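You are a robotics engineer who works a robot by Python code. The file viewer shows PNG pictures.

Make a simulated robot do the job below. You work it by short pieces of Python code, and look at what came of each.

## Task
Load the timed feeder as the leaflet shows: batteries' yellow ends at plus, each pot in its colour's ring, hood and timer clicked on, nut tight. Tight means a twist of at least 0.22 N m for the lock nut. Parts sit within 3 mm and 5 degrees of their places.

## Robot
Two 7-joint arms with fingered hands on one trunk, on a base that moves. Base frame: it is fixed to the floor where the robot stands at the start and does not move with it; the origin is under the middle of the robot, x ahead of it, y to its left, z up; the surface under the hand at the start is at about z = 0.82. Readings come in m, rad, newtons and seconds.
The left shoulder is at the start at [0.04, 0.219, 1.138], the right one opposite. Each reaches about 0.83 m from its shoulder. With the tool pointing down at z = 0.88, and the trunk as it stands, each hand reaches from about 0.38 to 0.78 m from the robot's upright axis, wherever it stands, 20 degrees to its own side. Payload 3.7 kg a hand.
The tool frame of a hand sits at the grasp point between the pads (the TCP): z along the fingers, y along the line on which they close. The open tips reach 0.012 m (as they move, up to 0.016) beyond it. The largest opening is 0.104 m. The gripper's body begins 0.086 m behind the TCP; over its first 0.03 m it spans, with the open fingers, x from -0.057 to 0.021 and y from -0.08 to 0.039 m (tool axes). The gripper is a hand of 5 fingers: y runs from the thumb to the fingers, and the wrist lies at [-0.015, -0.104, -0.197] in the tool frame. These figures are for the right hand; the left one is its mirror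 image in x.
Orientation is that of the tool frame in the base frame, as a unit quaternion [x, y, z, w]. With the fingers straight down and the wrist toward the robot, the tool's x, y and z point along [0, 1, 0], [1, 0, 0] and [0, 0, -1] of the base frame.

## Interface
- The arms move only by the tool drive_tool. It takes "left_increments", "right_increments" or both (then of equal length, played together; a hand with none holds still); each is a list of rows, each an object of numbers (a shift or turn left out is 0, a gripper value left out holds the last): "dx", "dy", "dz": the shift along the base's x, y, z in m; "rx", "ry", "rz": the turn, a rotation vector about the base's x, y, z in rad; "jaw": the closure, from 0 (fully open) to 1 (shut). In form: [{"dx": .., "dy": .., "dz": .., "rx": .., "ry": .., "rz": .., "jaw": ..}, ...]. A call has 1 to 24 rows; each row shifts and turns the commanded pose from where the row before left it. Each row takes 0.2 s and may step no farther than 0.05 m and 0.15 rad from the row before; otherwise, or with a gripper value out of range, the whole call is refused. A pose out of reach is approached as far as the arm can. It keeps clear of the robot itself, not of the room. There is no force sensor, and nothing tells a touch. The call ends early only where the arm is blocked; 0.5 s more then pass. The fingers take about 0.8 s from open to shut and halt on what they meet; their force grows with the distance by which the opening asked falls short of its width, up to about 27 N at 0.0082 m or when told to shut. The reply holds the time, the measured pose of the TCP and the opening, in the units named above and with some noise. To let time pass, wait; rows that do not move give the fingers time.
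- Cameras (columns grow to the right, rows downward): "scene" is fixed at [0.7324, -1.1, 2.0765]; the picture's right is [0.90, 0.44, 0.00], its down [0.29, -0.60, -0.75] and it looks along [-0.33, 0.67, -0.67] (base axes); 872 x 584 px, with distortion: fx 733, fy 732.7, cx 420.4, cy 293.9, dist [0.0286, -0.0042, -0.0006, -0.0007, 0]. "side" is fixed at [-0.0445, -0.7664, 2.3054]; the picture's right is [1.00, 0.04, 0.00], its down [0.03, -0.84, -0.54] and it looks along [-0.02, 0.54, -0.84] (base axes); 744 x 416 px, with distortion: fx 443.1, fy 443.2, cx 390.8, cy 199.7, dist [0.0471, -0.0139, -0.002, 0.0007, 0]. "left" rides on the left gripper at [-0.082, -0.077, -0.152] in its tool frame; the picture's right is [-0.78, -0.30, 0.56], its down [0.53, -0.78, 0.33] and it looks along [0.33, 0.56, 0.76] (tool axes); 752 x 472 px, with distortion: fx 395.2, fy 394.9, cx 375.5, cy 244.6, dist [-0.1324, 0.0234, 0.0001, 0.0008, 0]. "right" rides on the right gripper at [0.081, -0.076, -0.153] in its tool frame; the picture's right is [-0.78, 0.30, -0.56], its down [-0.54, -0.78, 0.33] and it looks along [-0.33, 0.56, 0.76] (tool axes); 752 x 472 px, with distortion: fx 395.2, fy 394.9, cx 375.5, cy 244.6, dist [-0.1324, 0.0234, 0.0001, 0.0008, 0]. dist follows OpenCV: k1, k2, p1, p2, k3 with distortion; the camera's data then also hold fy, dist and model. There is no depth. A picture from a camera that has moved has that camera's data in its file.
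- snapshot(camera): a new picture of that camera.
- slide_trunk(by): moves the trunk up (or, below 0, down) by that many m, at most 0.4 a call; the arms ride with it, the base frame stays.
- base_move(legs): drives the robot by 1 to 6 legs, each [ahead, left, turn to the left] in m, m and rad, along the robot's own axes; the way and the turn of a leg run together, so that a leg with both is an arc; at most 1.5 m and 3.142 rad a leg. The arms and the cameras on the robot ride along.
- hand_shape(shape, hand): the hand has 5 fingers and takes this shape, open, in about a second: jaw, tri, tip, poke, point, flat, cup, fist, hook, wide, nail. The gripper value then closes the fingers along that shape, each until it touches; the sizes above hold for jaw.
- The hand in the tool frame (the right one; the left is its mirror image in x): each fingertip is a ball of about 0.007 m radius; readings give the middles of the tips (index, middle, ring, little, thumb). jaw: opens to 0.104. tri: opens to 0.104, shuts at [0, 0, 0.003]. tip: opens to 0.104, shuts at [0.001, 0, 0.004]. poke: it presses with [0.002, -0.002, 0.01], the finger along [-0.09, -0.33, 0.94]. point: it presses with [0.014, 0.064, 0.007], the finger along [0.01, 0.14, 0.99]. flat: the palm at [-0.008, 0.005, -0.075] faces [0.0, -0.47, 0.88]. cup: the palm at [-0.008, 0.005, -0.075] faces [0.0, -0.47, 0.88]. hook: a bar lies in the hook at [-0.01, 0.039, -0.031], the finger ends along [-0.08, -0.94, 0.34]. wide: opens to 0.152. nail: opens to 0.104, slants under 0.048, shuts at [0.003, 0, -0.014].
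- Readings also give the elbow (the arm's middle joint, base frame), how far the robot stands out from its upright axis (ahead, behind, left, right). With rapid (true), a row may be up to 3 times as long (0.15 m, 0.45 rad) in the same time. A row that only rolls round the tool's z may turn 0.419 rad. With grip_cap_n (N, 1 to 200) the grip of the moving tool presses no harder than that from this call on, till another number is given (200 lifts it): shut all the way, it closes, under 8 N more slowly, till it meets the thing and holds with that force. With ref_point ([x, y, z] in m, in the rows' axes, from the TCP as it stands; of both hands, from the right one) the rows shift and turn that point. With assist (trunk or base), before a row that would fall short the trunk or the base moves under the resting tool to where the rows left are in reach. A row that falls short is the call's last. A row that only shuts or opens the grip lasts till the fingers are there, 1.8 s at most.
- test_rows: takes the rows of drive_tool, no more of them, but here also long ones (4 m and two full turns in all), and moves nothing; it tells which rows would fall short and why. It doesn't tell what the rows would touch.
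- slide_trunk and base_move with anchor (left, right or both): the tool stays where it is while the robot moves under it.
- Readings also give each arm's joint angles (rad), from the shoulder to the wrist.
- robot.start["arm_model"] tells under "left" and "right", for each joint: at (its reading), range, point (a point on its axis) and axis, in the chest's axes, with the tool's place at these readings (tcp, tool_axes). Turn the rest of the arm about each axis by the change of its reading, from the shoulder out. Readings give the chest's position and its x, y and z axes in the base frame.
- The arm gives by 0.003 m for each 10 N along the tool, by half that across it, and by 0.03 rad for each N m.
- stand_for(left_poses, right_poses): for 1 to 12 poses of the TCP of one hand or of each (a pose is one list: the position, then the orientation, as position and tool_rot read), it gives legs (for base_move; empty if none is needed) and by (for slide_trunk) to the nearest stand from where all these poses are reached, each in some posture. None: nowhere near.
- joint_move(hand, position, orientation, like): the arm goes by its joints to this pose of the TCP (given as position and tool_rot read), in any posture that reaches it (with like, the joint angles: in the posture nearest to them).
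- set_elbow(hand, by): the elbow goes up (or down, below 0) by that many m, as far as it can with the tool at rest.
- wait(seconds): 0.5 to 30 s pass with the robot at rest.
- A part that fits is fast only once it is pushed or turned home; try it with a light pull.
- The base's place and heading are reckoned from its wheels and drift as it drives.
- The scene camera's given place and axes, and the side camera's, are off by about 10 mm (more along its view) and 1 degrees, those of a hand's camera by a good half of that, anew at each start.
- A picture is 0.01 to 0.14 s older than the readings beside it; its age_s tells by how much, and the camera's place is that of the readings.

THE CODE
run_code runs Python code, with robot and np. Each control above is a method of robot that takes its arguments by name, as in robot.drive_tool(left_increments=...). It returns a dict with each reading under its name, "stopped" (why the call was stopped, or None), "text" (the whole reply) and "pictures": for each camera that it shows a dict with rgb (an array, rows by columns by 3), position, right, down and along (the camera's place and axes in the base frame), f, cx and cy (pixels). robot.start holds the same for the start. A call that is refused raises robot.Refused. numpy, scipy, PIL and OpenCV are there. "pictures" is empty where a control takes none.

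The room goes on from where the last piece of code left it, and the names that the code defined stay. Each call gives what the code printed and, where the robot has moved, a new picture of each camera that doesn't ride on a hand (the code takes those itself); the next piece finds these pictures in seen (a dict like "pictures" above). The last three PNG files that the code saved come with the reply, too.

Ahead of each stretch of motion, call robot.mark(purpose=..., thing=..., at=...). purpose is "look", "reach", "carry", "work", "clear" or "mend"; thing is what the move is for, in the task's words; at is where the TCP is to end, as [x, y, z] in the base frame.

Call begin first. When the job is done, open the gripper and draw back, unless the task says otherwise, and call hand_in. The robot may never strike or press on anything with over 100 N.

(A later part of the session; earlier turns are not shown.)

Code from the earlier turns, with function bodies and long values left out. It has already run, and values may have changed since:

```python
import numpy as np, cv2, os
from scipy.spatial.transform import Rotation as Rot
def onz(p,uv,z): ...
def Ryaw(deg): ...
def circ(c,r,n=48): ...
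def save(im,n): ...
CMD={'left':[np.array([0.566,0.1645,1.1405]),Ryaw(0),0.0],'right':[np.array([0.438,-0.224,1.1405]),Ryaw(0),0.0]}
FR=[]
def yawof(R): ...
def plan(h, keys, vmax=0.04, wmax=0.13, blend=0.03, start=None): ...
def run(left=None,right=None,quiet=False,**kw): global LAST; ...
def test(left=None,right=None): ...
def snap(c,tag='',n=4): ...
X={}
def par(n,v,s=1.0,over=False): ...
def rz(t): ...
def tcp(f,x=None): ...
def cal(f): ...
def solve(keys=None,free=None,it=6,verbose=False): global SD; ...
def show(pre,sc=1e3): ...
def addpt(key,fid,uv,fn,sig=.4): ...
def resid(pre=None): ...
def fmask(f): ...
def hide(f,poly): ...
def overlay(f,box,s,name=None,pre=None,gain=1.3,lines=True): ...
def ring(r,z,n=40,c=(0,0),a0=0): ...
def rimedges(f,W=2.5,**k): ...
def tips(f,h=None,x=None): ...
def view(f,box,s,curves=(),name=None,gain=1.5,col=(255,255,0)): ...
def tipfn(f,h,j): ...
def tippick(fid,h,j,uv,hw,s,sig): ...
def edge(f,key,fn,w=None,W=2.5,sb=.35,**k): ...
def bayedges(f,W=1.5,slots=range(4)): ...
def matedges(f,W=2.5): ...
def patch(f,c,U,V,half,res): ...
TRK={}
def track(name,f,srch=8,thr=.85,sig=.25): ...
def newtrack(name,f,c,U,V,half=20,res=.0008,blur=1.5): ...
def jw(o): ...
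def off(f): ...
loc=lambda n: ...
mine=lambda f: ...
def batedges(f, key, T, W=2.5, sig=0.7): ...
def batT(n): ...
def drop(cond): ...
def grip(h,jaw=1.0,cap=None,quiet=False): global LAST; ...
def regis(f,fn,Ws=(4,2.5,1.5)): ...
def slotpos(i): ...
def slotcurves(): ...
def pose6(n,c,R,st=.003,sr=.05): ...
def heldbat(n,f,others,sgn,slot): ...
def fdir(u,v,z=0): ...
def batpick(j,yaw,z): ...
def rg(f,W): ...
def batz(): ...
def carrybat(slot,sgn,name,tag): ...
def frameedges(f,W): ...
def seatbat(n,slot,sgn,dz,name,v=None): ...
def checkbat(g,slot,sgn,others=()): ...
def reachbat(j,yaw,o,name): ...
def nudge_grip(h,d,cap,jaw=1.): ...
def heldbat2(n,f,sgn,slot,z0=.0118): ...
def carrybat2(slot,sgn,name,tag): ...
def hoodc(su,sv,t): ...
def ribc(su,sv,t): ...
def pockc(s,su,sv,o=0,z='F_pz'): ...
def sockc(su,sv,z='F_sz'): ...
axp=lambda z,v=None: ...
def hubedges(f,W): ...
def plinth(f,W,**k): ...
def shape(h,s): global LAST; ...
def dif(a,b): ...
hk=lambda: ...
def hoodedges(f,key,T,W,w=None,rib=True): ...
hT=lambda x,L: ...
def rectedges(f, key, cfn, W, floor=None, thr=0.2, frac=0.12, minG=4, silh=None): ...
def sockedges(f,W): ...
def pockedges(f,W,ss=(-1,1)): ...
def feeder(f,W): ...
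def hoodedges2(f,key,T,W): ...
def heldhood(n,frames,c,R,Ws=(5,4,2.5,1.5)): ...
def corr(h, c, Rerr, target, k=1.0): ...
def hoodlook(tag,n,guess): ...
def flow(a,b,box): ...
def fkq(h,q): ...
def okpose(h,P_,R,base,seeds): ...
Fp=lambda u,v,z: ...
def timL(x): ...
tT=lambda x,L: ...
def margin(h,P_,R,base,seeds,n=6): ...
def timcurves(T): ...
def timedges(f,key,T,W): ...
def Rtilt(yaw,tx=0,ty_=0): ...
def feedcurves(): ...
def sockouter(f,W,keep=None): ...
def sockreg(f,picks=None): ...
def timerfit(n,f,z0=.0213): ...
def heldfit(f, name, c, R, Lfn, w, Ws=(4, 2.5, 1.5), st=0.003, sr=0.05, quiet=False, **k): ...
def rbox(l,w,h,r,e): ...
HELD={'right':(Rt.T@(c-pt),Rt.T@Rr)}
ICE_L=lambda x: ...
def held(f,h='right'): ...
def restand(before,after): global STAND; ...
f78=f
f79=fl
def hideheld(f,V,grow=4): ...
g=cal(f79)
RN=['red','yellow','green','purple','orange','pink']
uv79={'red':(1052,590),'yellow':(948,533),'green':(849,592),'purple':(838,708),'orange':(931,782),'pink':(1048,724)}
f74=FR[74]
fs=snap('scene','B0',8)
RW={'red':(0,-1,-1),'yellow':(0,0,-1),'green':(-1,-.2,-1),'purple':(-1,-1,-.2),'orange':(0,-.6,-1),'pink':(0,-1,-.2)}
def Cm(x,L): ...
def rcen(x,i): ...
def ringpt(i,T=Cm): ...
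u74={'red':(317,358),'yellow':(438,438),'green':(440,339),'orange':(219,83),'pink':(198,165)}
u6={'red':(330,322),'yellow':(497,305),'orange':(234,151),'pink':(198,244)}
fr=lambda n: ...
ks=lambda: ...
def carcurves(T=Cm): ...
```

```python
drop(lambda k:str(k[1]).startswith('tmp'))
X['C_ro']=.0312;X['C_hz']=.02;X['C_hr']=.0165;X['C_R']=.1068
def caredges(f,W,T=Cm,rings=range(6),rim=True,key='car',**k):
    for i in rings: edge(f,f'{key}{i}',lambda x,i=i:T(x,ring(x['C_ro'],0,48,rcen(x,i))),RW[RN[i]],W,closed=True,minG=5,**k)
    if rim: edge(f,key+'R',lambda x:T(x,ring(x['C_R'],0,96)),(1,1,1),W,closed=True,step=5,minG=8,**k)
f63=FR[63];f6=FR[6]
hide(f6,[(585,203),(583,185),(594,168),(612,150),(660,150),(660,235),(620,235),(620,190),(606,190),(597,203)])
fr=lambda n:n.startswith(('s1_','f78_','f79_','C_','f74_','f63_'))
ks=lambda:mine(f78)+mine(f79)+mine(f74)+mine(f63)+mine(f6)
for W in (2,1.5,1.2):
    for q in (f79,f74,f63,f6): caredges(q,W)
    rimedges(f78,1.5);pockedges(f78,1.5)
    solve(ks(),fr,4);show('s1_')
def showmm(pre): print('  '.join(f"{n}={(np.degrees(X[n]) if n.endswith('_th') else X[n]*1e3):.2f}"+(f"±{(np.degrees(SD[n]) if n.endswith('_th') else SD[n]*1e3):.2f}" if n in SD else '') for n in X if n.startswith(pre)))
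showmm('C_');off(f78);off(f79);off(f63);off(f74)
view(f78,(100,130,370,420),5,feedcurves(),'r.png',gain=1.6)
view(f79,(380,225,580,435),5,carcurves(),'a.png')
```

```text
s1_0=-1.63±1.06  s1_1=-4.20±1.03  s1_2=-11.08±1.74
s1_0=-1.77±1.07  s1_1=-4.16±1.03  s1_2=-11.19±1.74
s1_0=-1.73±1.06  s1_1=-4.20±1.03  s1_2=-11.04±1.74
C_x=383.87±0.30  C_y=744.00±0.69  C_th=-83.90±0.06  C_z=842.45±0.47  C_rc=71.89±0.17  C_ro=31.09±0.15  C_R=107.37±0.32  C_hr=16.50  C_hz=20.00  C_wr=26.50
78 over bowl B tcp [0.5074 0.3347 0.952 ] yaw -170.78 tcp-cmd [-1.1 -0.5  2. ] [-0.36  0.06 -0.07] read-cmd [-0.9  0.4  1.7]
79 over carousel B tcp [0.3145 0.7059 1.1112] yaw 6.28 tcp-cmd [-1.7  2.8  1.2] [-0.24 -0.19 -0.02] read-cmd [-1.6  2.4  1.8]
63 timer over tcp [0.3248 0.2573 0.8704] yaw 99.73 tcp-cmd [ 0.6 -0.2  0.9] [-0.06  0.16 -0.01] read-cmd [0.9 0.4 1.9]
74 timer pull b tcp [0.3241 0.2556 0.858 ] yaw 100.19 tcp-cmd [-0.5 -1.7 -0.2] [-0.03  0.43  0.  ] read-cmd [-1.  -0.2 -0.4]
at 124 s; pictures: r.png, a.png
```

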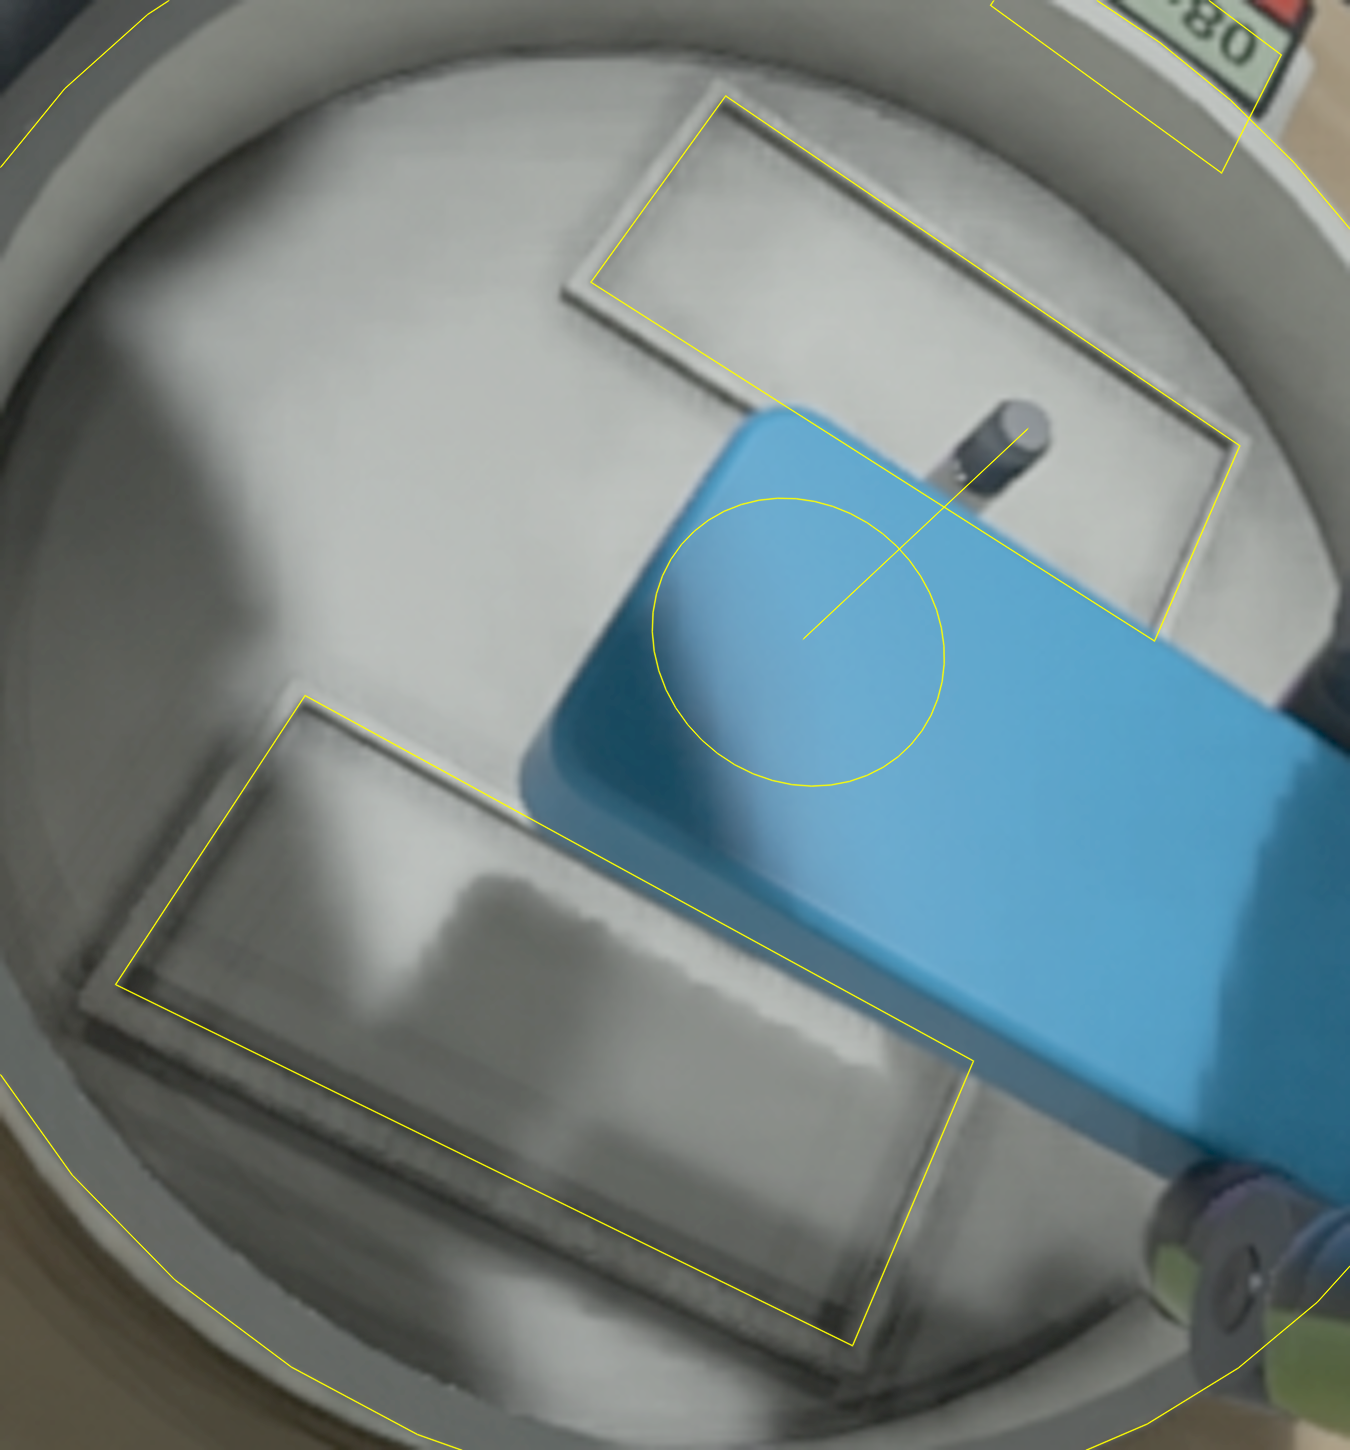

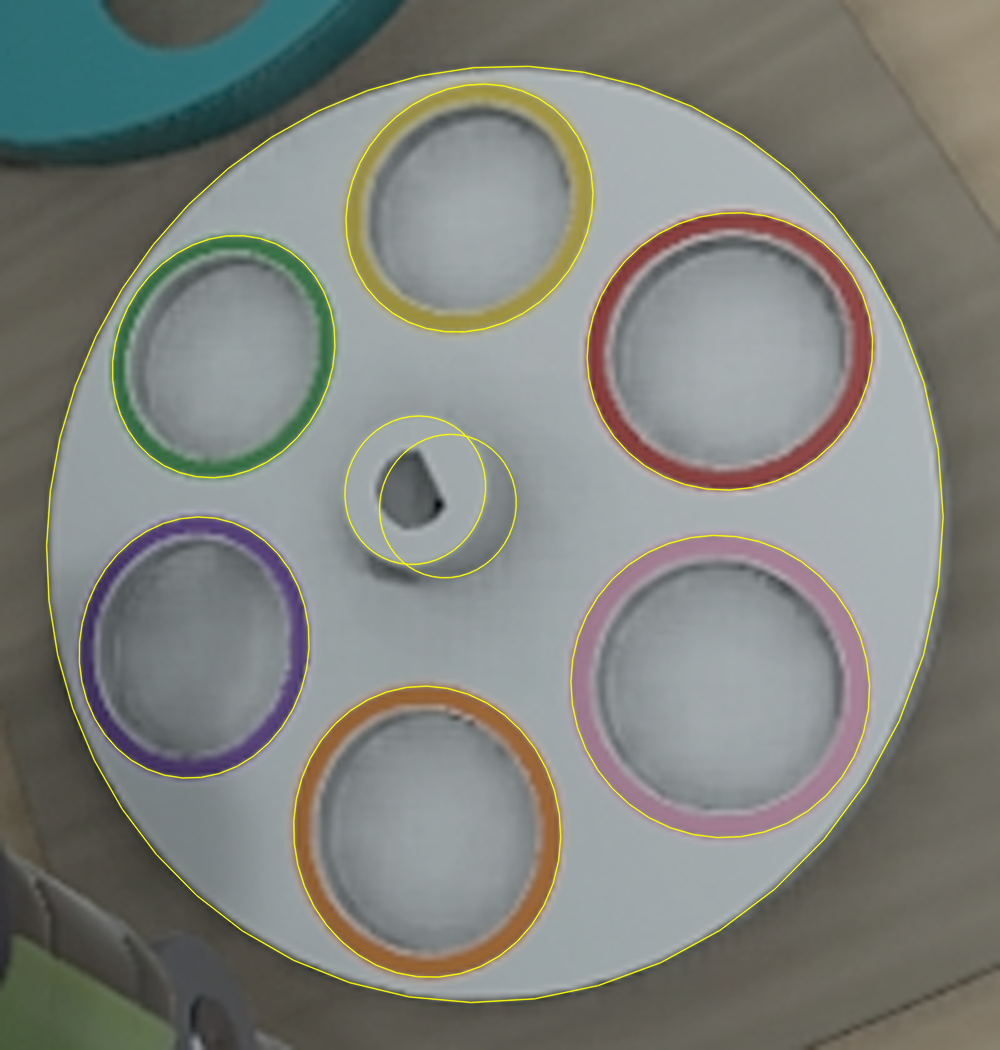

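```python
f=f78;m_=f['mask'].copy();del f['mask']
c,Rr=held(f);c,Rr=heldfit(f,'ice',c,Rr,ICE_L,(-1,0,1),Ws=(3,2,1.5),st=.001,sr=.02);f['mask']=m_
pt,Rt=tcp(f);HELD['right']=(Rt.T@(c-pt),Rt.T@Rr)
Rg=rz(X['F_th']+np.pi/2)
print('err',np.degrees(Rot.from_matrix(Rr@Rg.T).as_rotvec()))
pn,Rn=corr('right',c,Rr@Rg.T,Fp(X['F_pu'],0,0.840))
print(pn,yawof(Rn),np.degrees(Rot.from_matrix(Rn@Ryaw(yawof(Rn)).T).as_rotvec()))
pl=plan('right',[(pn+[0,0,.055],Rn,None,.025),(pn,Rn,None,.018)])
test(right=pl)
```

```text
ice world [0.5129 0.3127 0.938 ] rot change deg [ 1.12  0.25 -0.78] in tool [22.5 -2.  14.1] sd [0.34 0.09 0.7 ] [0.45 1.1  0.18]
err [ 0.8726  0.2337 -1.2804]
[0.5186 0.324  0.8516] -168.7923357563027 [-0.8672 -0.253  -0.0006]
7 rows: every row is in reach
right fingertips at the last pose, as now bent (base frame): [[0.497, 0.311, 0.849], [0.493, 0.328, 0.849], [0.517, 0.35, 0.918], [0.515, 0.362, 0.923], [0.545, 0.329, 0.85]]
at 124 s; pictures: scene, side
```

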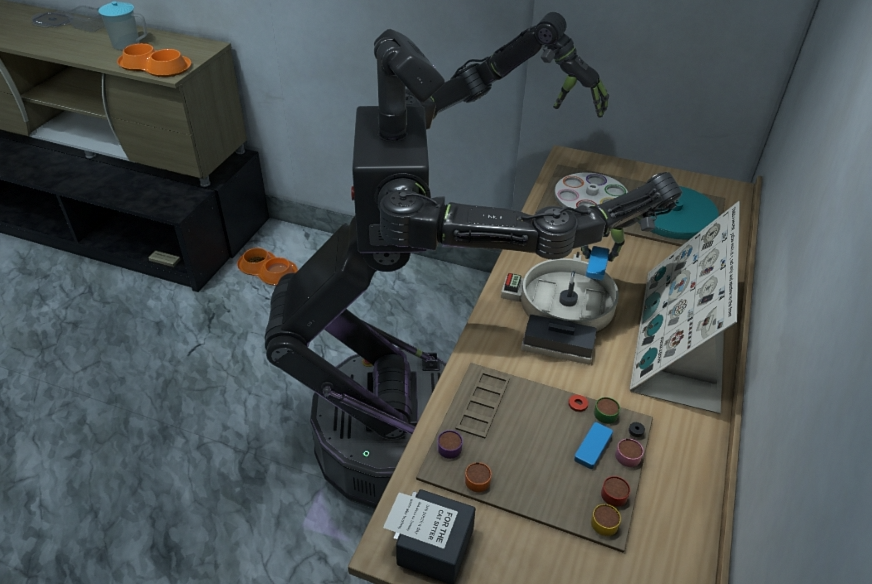

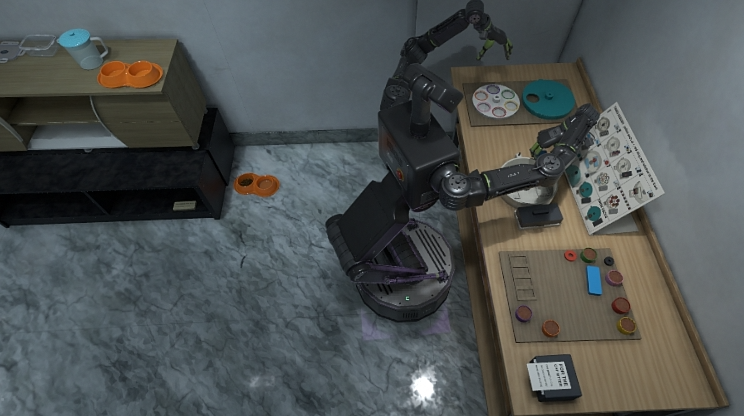

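```python
r=run(right=pl)
f=snap('right','ice1 over pocket')
def icecheck(f,sgn,z=None):
    m0=fmask(f).copy()
    c,Rr=held(f);hideheld(f,ICE_L(X)@Rr.T+c,5)
    def fn(f,W): rimedges(f,W);hubedges(f,W);pockedges(f,min(W,2))
    regis(f,fn);m1=f['mask'];f['mask']=m0
    c,Rr=held(f);c,Rr=heldfit(f,'ice',c,Rr,ICE_L,(-1,0,1),Ws=(3,2,1.5),st=.001,sr=.02)
    pt,Rt=tcp(f);HELD['right']=(Rt.T@(c-pt),Rt.T@Rr)
    Rg=rz(X['F_th']+np.pi/2)
    if Rr[:,0]@Rg[:,0]<0: Rg=Rg@rz(np.pi)
    L=(c-Fp(sgn*X['F_pu'],0,X['F_zb']))@rz(X['F_th'])
    print('pack - pocket (u,v,z) mm',np.round(L*1e3,1),'rot (u,v,z) deg',np.round(np.degrees(Rot.from_matrix(Rr@Rg.T).as_rotvec())@rz(X['F_th']),2))
    return c,Rr@Rg.T
c,Re=icecheck(f,1)
overlay(f,(0,0,752,472),2,'r.png')
view(f,(170,180,470,450),4,feedcurves(),'a.png',gain=1.8)
```

```text
t 125.5 rows 7
right pos [0.5164 0.3221 0.8511] err mm [-2.2 -1.9 -0.5] rot err deg [-0.26  0.14  0.15] open 0.0344 q [1.414, 0.248, -1.557, 0.712, 1.941, -1.908, -2.311]
81 ice1 over pocket tcp [0.5189 0.3147 0.8525] yaw -169.33 tcp-cmd [-1.6  0.7  0.9] [-0.35 -0.02  0.09] read-cmd [-2.3 -1.8 -0.5]
ice world [0.5251 0.2927 0.8392] rot change deg [0.21 0.34 0.32] in tool [22.5 -2.1 13.8] sd [0.34 0.08 0.71] [0.47 1.1  0.19]
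pack - pocket (u,v,z) mm [-0.1  1.3 11.7] rot (u,v,z) deg [0.26 0.23 0.48]
at 125 s; pictures: scene, side, r.png, a.png
```

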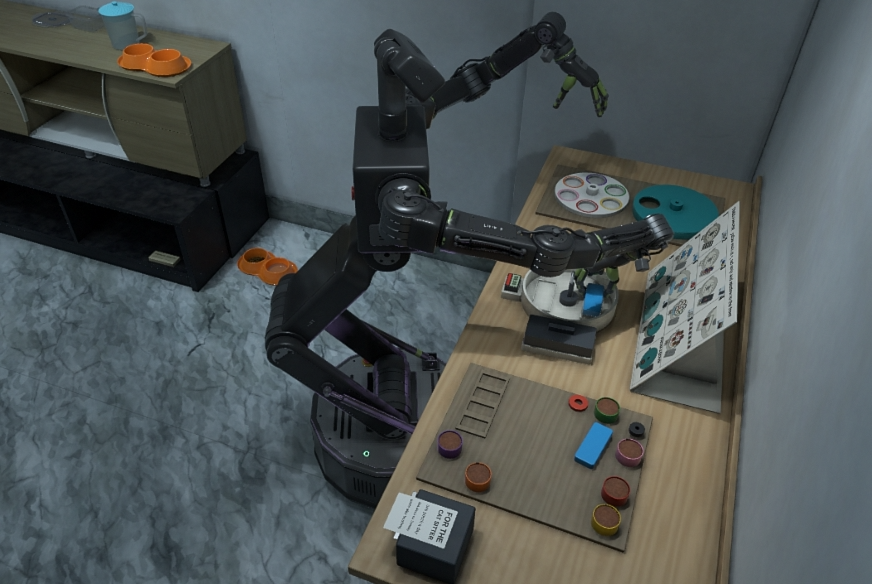

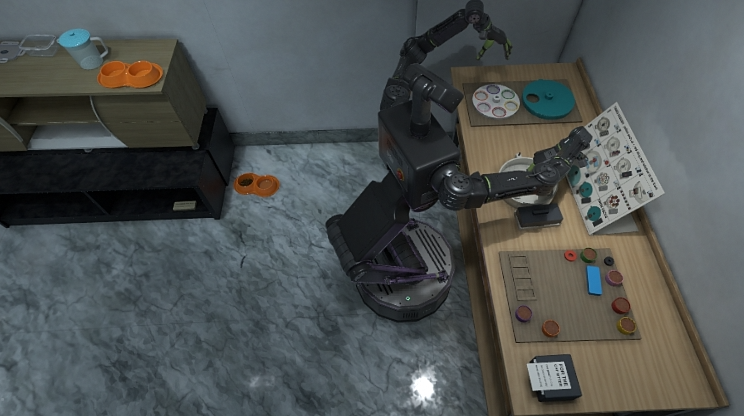

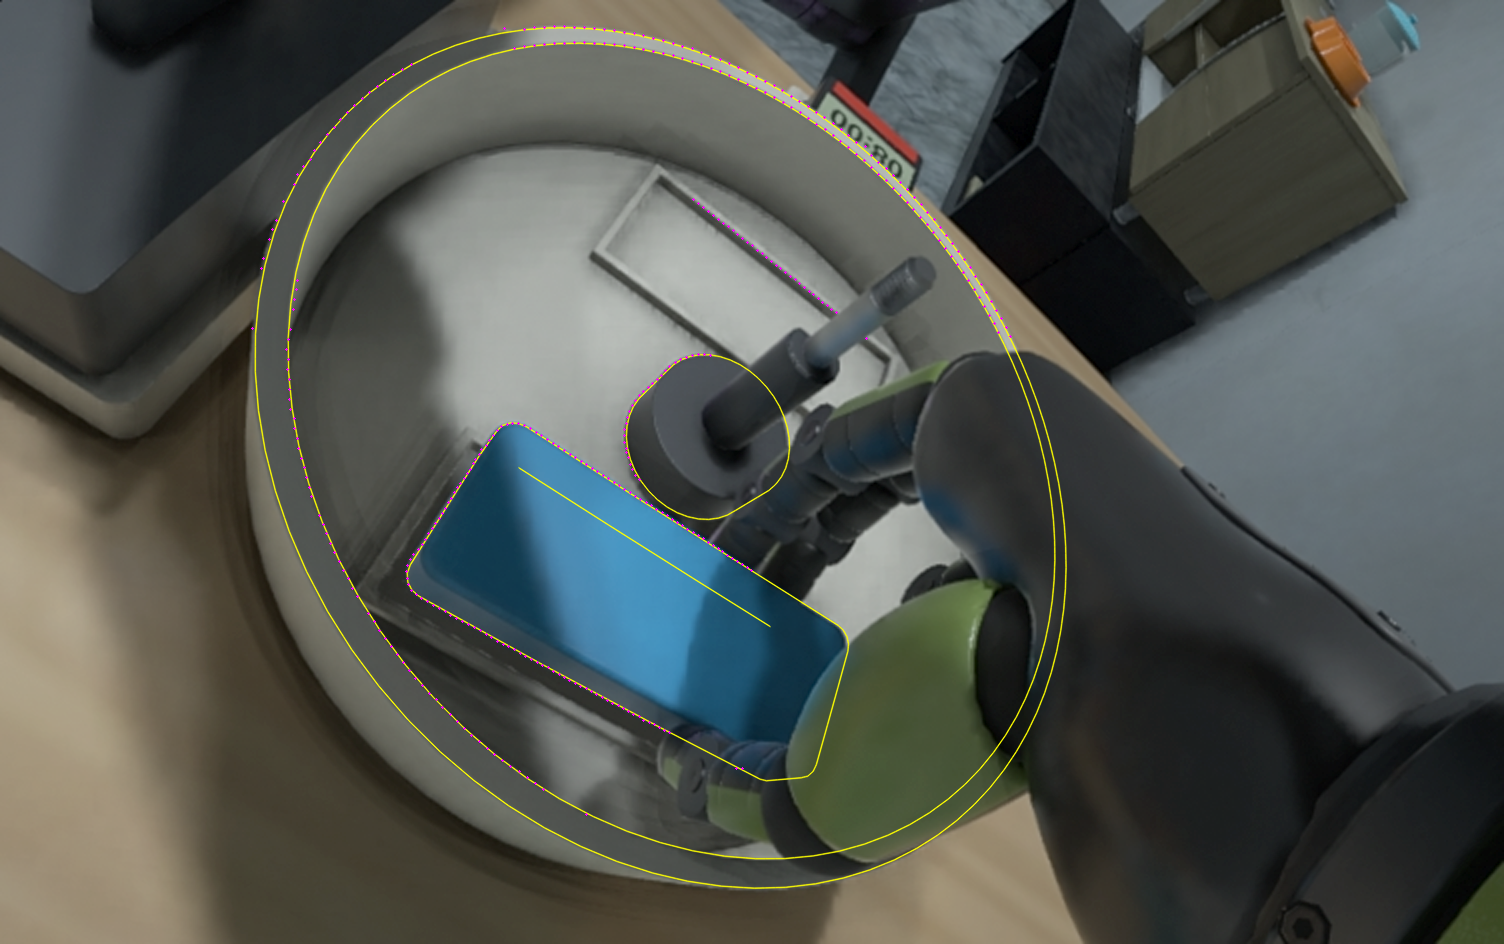

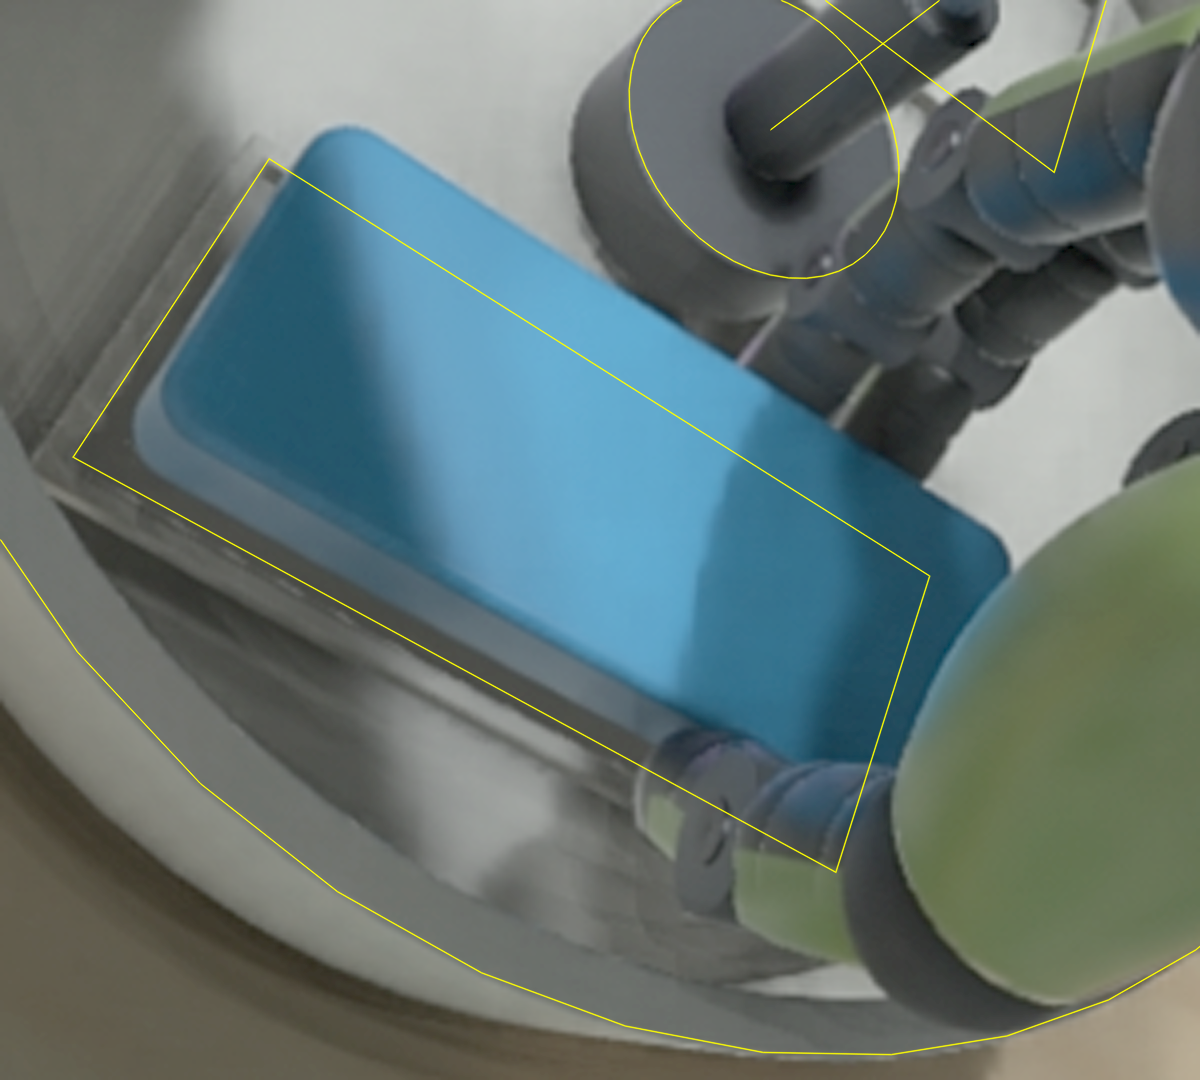

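```python
f81=f
pn,Rn=corr('right',c,Re,Fp(X['F_pu'],0,X['F_zb']+.0003),k=.7)
r=run(right=plan('right',[(pn+[0,0,.007],Rn,None,.005),(pn,Rn,None,.005)]))
f=snap('right','ice1 in pocket')
c,Re=icecheck(f,1)
view(f,(170,180,470,450),4,feedcurves(),'a.png',gain=1.8)
```

```text
t 126.6 rows 4
right pos [0.5179 0.3222 0.8446] err mm [-1.2 -0.5  4.5] rot err deg [-0.05  0.58  0.  ] open 0.0351 q [1.4, 0.234, -1.555, 0.675, 1.932, -1.906, -2.332]
82 ice1 in pocket tcp [0.5202 0.3141 0.8448] yaw -169.81 tcp-cmd [-0.7  1.4  4.7] [-0.2   0.49 -0.05] read-cmd [-1.2 -0.5  4.5]
ice world [0.5263 0.2921 0.8309] rot change deg [0.42 0.11 0.48] in tool [22.4 -2.2 14.4] sd [0.34 0.08 0.71] [0.46 1.11 0.19]
pack - pocket (u,v,z) mm [1.  0.6 3.4] rot (u,v,z) deg [0.74 0.58 0.49]
at 127 s; pictures: scene, side, a.png
```

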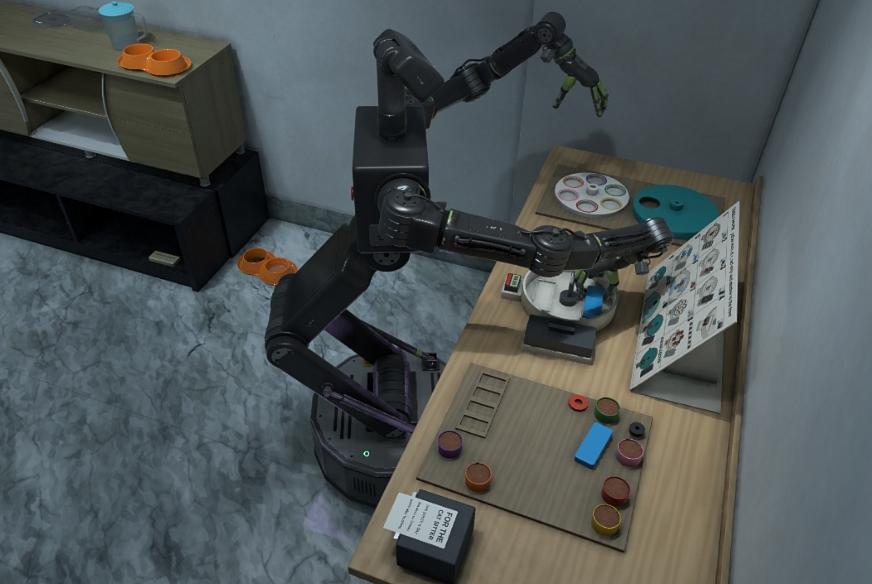

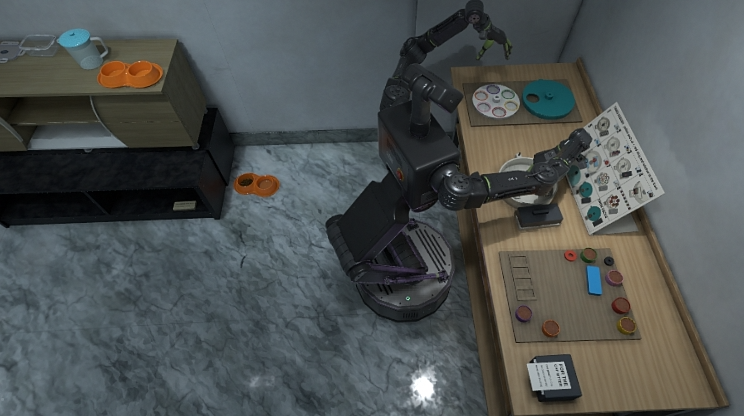

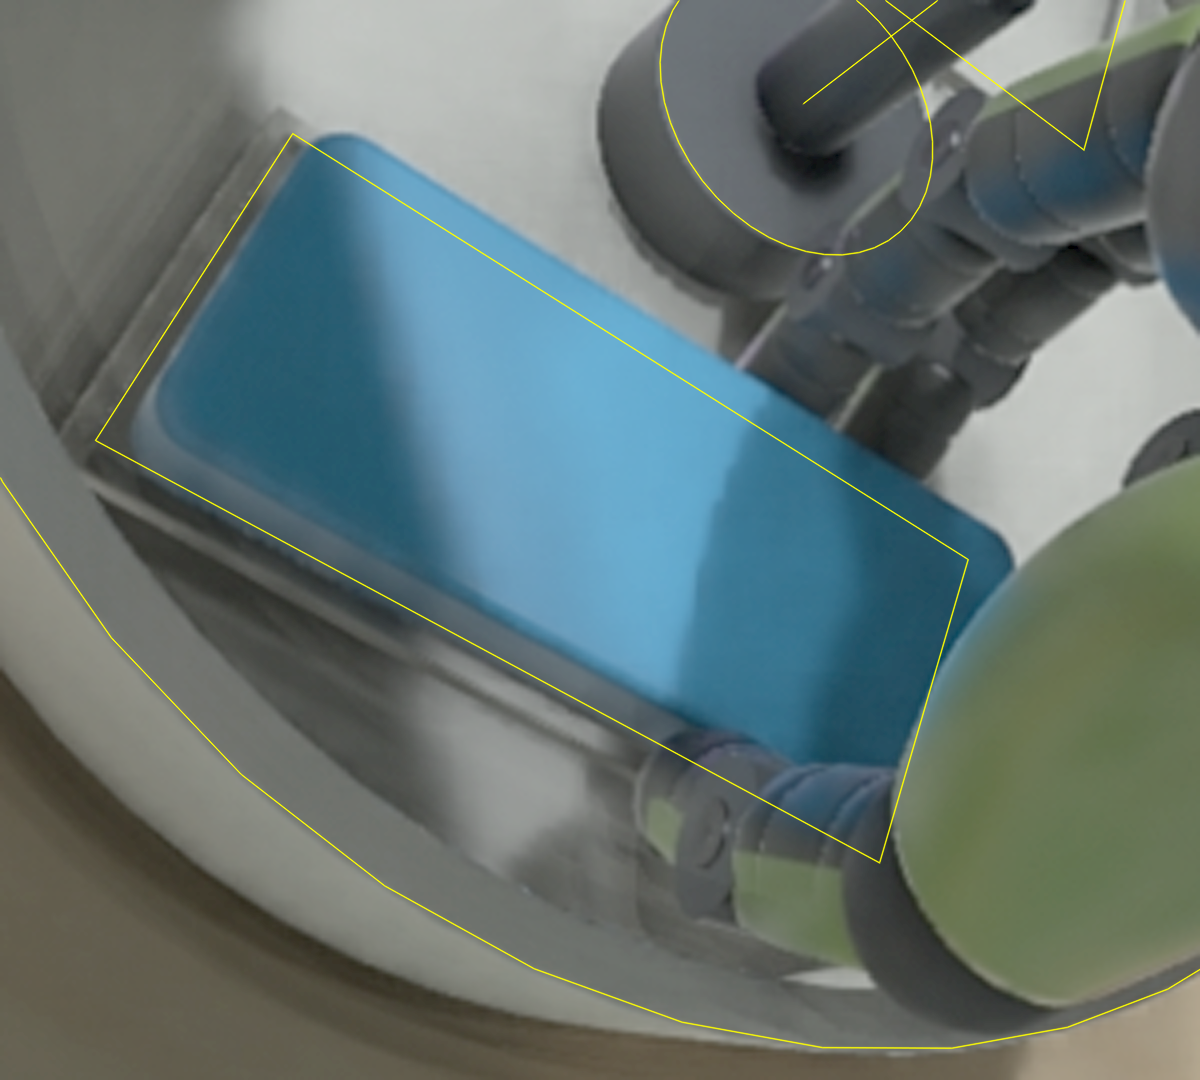

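```python
p,R,j=CMD['right']
robot.mark(purpose='mend',thing='ice pack',at=[0.518,0.322,0.842])
Rn=rz(np.radians(-.5))@R
pn=p+fdir(-1.0,-.7,4.2)
r=run(right=[(p+[0,0,.0035],R,j),(pn,Rn,j)])
f=snap('right','ice1 eased')
c,Re=icecheck(f,1)
view(f,(170,180,470,450),4,feedcurves(),'a.png',gain=1.8)
```

```text
t 127.5 rows 2
right pos [0.5178 0.3213 0.8454] err mm [-0.4 -0.6  1.1] rot err deg [-0.34  0.23  0.18] open 0.0346 q [1.401, 0.248, -1.552, 0.707, 1.932, -1.901, -2.304]
83 ice1 eased tcp [0.5198 0.3141 0.8461] yaw -170.09 tcp-cmd [-0.3  2.2  1.8] [-0.45  0.2   0.17] read-cmd [-0.4 -0.6  1.1]
ice world [0.5257 0.2921 0.8326] rot change deg [-0.41  0.04 -0.09] in tool [22.3 -2.  14.1] sd [0.33 0.08 0.7 ] [0.46 1.1  0.18]
pack - pocket (u,v,z) mm [0.3 0.6 5.1] rot (u,v,z) deg [0.04 0.45 0.12]
at 127 s; pictures: scene, side, a.png
```

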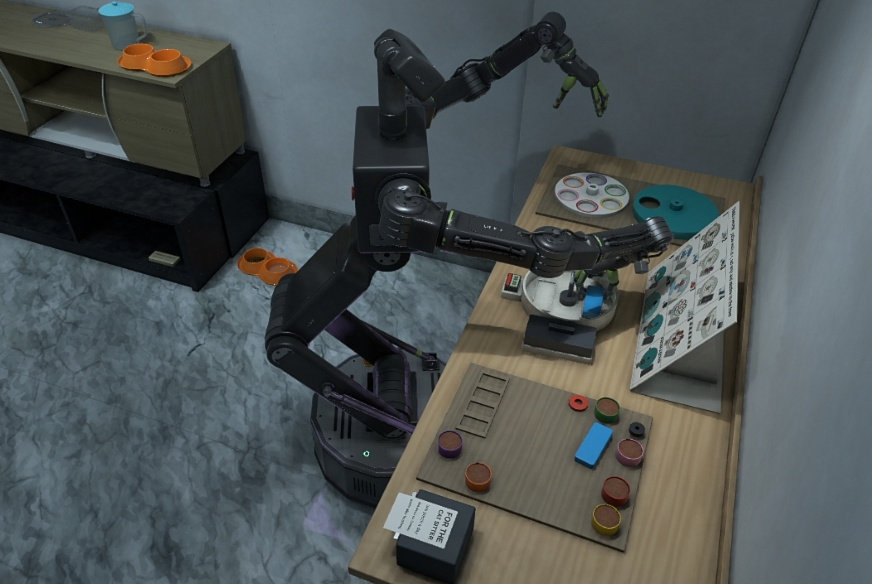

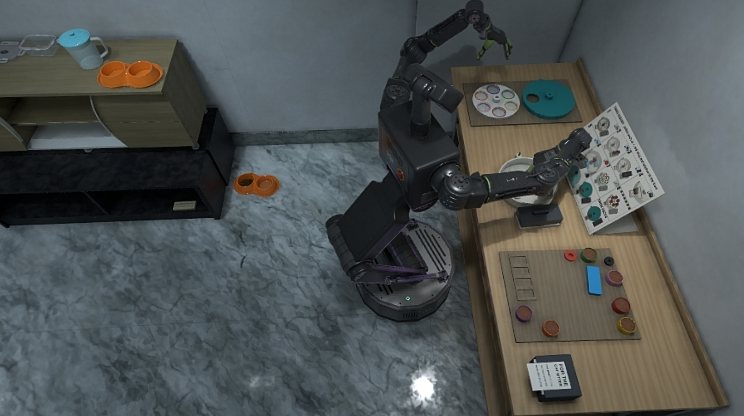

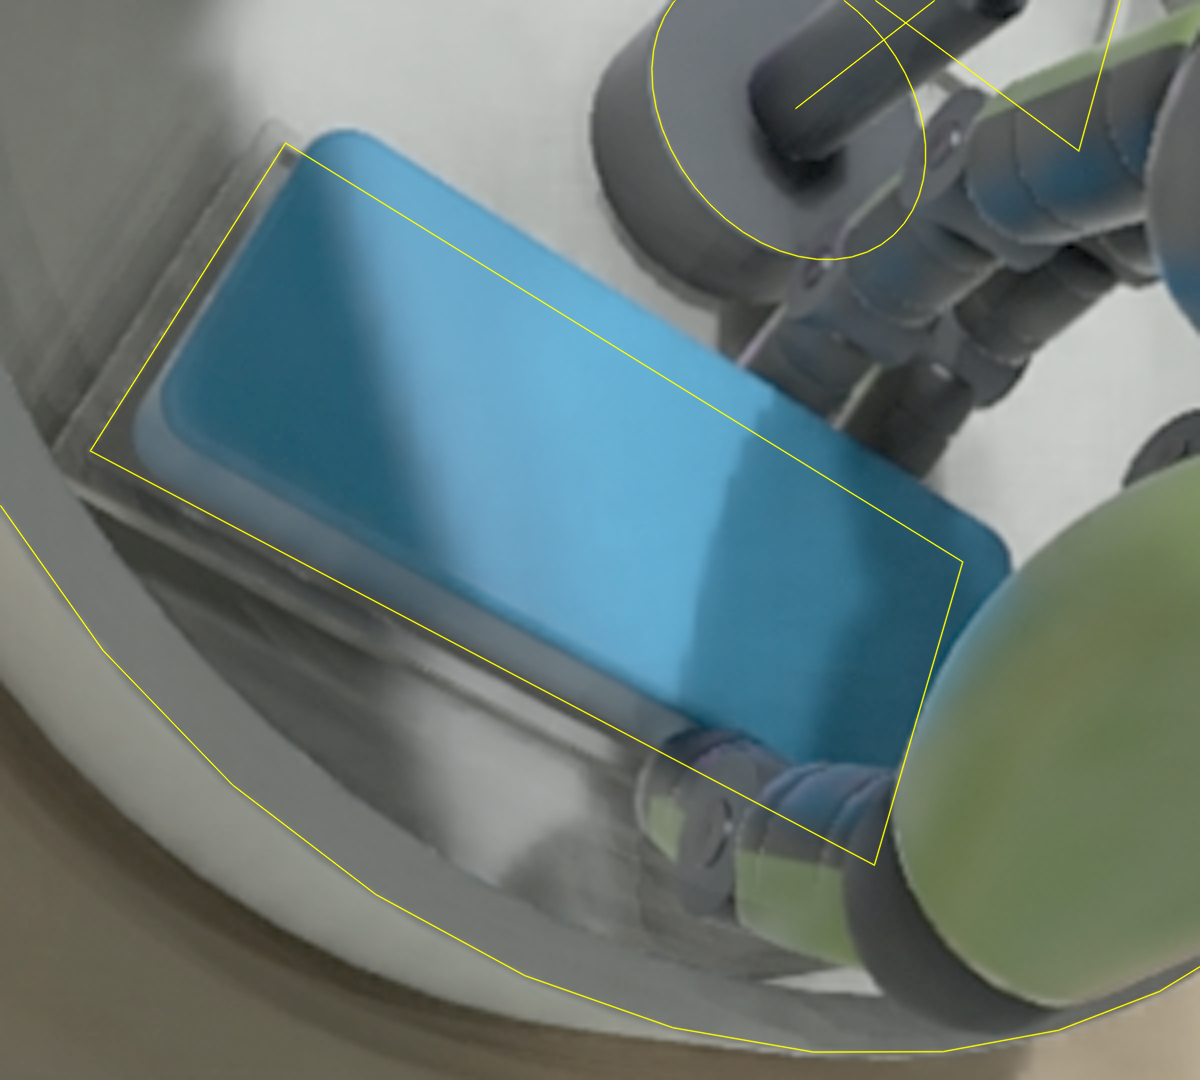

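```python
p,R,j=CMD['right']
pn=p+fdir(-.4,-1.5,0)
robot.mark(purpose='carry',thing='ice pack',at=[0.518,0.320,0.841])
r=run(right=[(pn,R,j),(pn+[0,0,-.002],R,j),(pn+[0,0,-.0046],R,j)])
f=snap('right','ice1 in 2')
c,Re=icecheck(f,1)
view(f,(170,180,470,450),4,feedcurves(),'a.png',gain=1.8)
```

```text
t 128.2 rows 3
right pos [0.5179 0.3206 0.8449] err mm [-0.2  0.3  5.2] rot err deg [-0.34  0.23  0.02] open 0.0352 q [1.398, 0.255, -1.55, 0.716, 1.929, -1.895, -2.302]
84 ice1 in 2 tcp [0.5191 0.3121 0.8447] yaw -170.24 tcp-cmd [-0.7  1.7  5. ] [-0.4   0.12  0.02] read-cmd [-0.2  0.3  5.2]
ice world [0.5251 0.2902 0.8311] rot change deg [0.33 0.16 0.07] in tool [22.2 -2.2 14.2] sd [0.33 0.08 0.7 ] [0.46 1.11 0.19]
pack - pocket (u,v,z) mm [-0.6 -1.2  3.6] rot (u,v,z) deg [0.43 0.47 0.04]
at 128 s; pictures: scene, side, a.png
```

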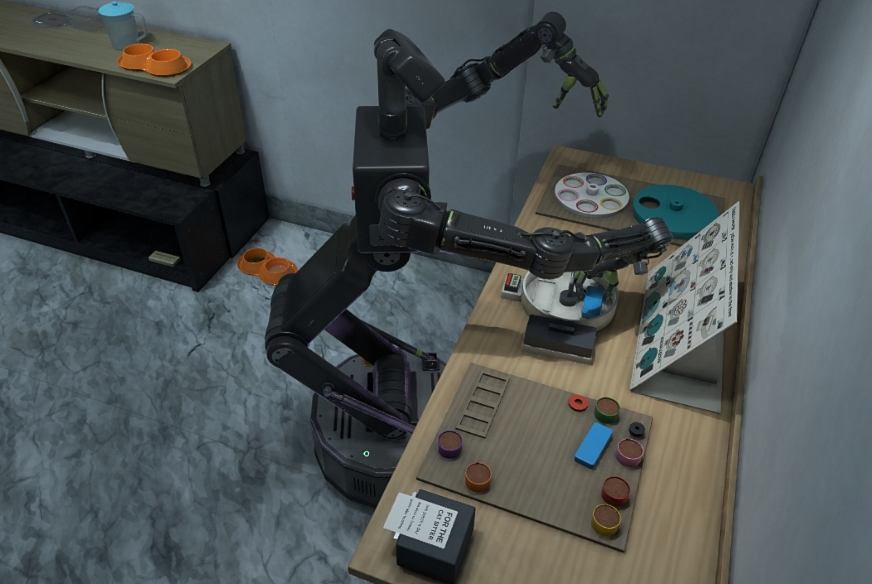

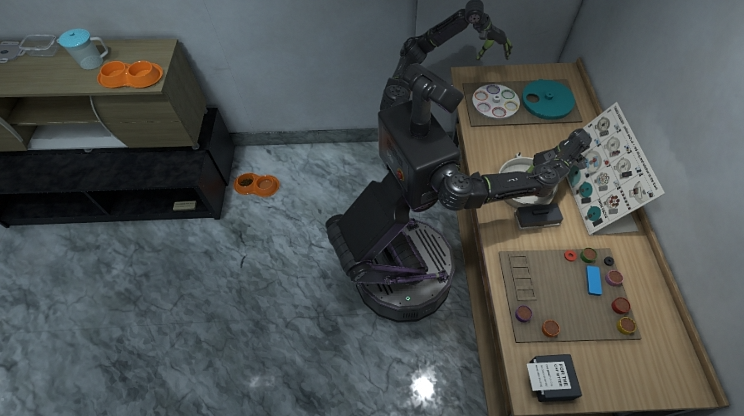

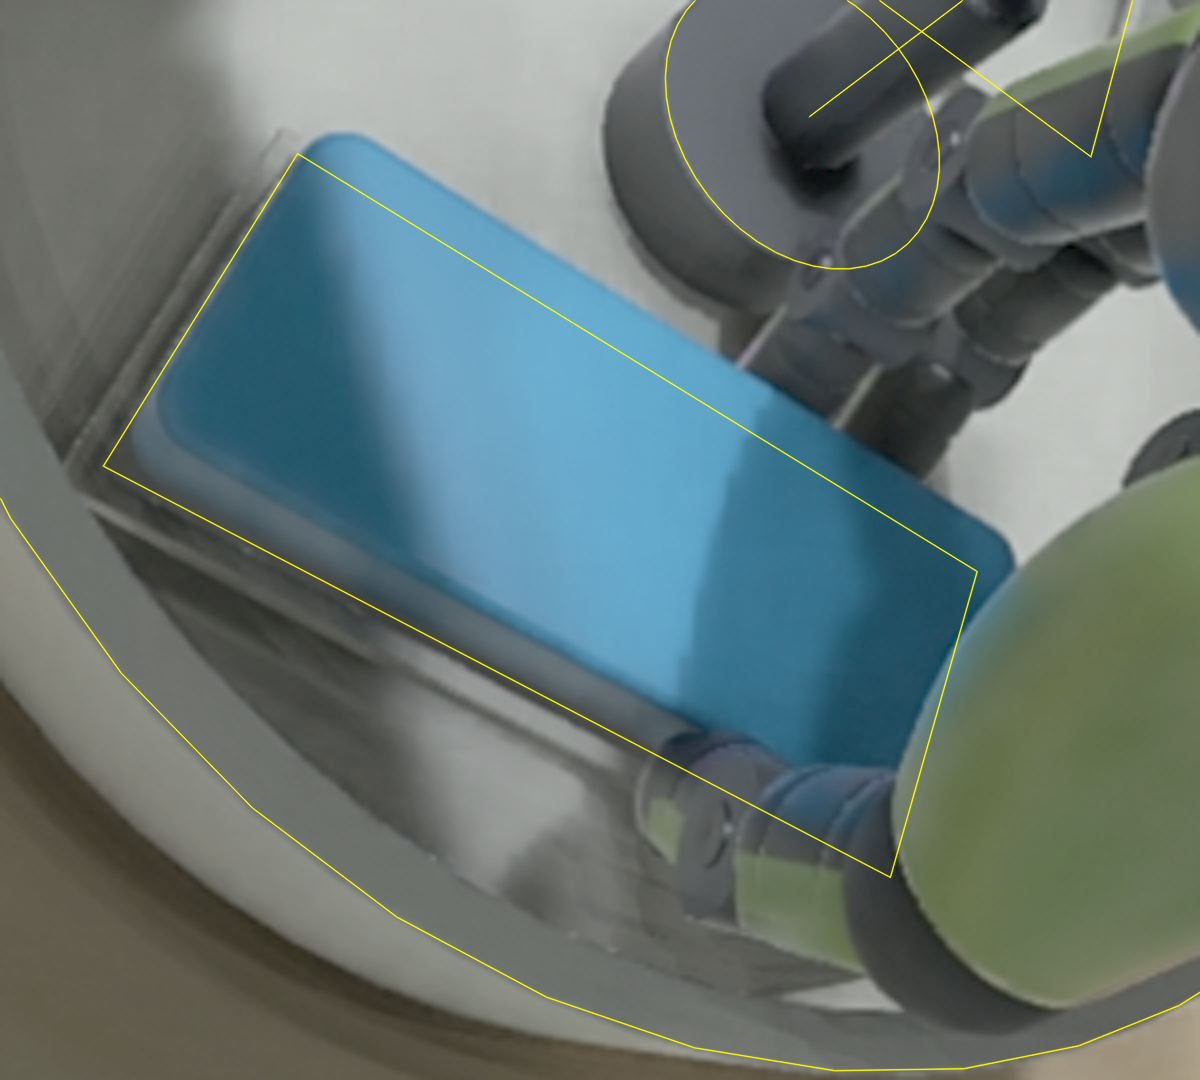

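```python
for i in (76,77,81,82,83,84):
    q=FR[i];print(i,q['tag'],np.array(q['read']['right_fingertips'])[[0,1,2,3,4]].round(4).tolist())
for i in (82,83,84):
    T=tips(FR[i]);print(i,np.round(((T-Fp(0,0,0))@rz(X['F_th']))*1e3,1).tolist())
showmm('F_')
A=view(FR[83],(330,220,500,440),5,[],gain=2.);B=view(FR[84],(330,220,500,440),5,[],gain=2.)
save(np.hstack([A,B]),'a.png')
for nm,bx in [('index',(362,245,385,268)),('middle',(385,272,412,292)),('thumb',(332,368,356,405)),('little',(452,282,480,296)),('pack',(240,225,300,262))]:
    try: print(nm,flow(FR[83],FR[84],bx),flow(FR[83],FR[82],bx))
    except Exception as e: print(nm,'x')
s=snap('scene','ice1 in',8);view(s,(520,220,660,330),8,[],'b.png',gain=1.8)
```

```text
76 ice1 gripped [[0.0089, 0.024, 0.0037], [-0.0081, 0.0241, 0.0042], [-0.0249, -0.0074, -0.0608], [-0.0366, -0.0078, -0.0652], [0.0004, -0.0289, 0.0023]]
77 ice1 lifted [[0.0089, 0.024, 0.0037], [-0.0088, 0.0233, 0.0037], [-0.0247, -0.0044, -0.067], [-0.0377, -0.0051, -0.0706], [0.0004, -0.0289, 0.0023]]
81 ice1 over pocket [[0.0082, 0.0231, 0.0038], [-0.0081, 0.0233, 0.0048], [-0.0245, -0.0039, -0.0659], [-0.0377, -0.0051, -0.0706], [0.0004, -0.0289, 0.0023]]
82 ice1 in pocket [[0.0082, 0.0231, 0.0038], [-0.0081, 0.0233, 0.0048], [-0.0245, -0.0039, -0.0659], [-0.0377, -0.0051, -0.0706], [0.0004, -0.0289, 0.0023]]
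83 ice1 eased [[0.0082, 0.0231, 0.0038], [-0.0084, 0.0239, 0.0038], [-0.0245, -0.0039, -0.0659], [-0.0377, -0.0051, -0.0706], [0.0004, -0.0289, 0.0023]]
84 ice1 in 2 [[0.0082, 0.0231, 0.0038], [-0.0084, 0.0234, 0.0038], [-0.0245, -0.0039, -0.0659], [-0.0377, -0.0051, -0.0706], [0.0004, -0.0289, 0.0023]]
82 [[36.4, 14.8, 841.3], [36.1, 31.1, 840.0], [63.5, 49.2, 910.2], [64.6, 62.5, 914.6], [88.3, 23.1, 842.4]]
83 [[36.0, 15.0, 842.5], [35.1, 31.6, 842.1], [62.9, 49.6, 911.3], [64.1, 62.9, 915.7], [87.9, 23.0, 843.8]]
84 [[35.0, 13.1, 841.1], [34.7, 29.7, 840.7], [61.9, 47.6, 910.0], [63.1, 60.9, 914.3], [87.0, 21.0, 842.5]]
F_x=465.52  F_y=281.13  F_th=9.73  F_bu=0.00  F_bv=-156.28  F_pit=36.05  F_sw=27.18  F_sl=52.38  F_fl=73.78  F_fw=31.56  F_zt=852.55  F_zf=839.49  F_R=116.16  F_Ri=110.54  F_zr=868.42  F_zb=827.53  F_pu=60.83  F_pl=106.50  F_pw=43.91  F_pt=2.39  F_pz=832.12  F_su=-142.05  F_sL=51.10  F_sW=34.64  F_sz=842.21  F_szf=834.76  F_hr=21.82  F_hz=845.19  F_dz=887.74  F_tz=923.15  F_pv=124.71  F_pz0=871.87  F_pz1=885.53  F_dr=7.00  F_tr=4.00  F_ql=161.97  F_qw=81.68  F_qv=-154.55  F_qr=6.01  F_ou0=-163.81  F_ow=66.04  F_or=4.08
index (array([-0.0203,  0.2971], dtype=float32), 0.948) (array([-0.1073,  0.2558], dtype=float32), 0.961)
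middle (array([ 0.298 , -0.1027], dtype=float32), 0.972) (array([-0.2311,  0.4207], dtype=float32), 0.973)
thumb (array([-0.1004,  0.6447], dtype=float32), 0.985) (array([-0.4489,  0.0744], dtype=float32), 0.908)
little (array([-0.0041,  0.0334], dtype=float32), 1.0) (array([0.0199, 0.0119], dtype=float32), 1.0)
pack (array([-3.6115, -1.2325], dtype=float32), 0.984) (array([3.9806, 3.4436], dtype=float32), 0.999)
at 128 s; pictures: a.png, b.png
```

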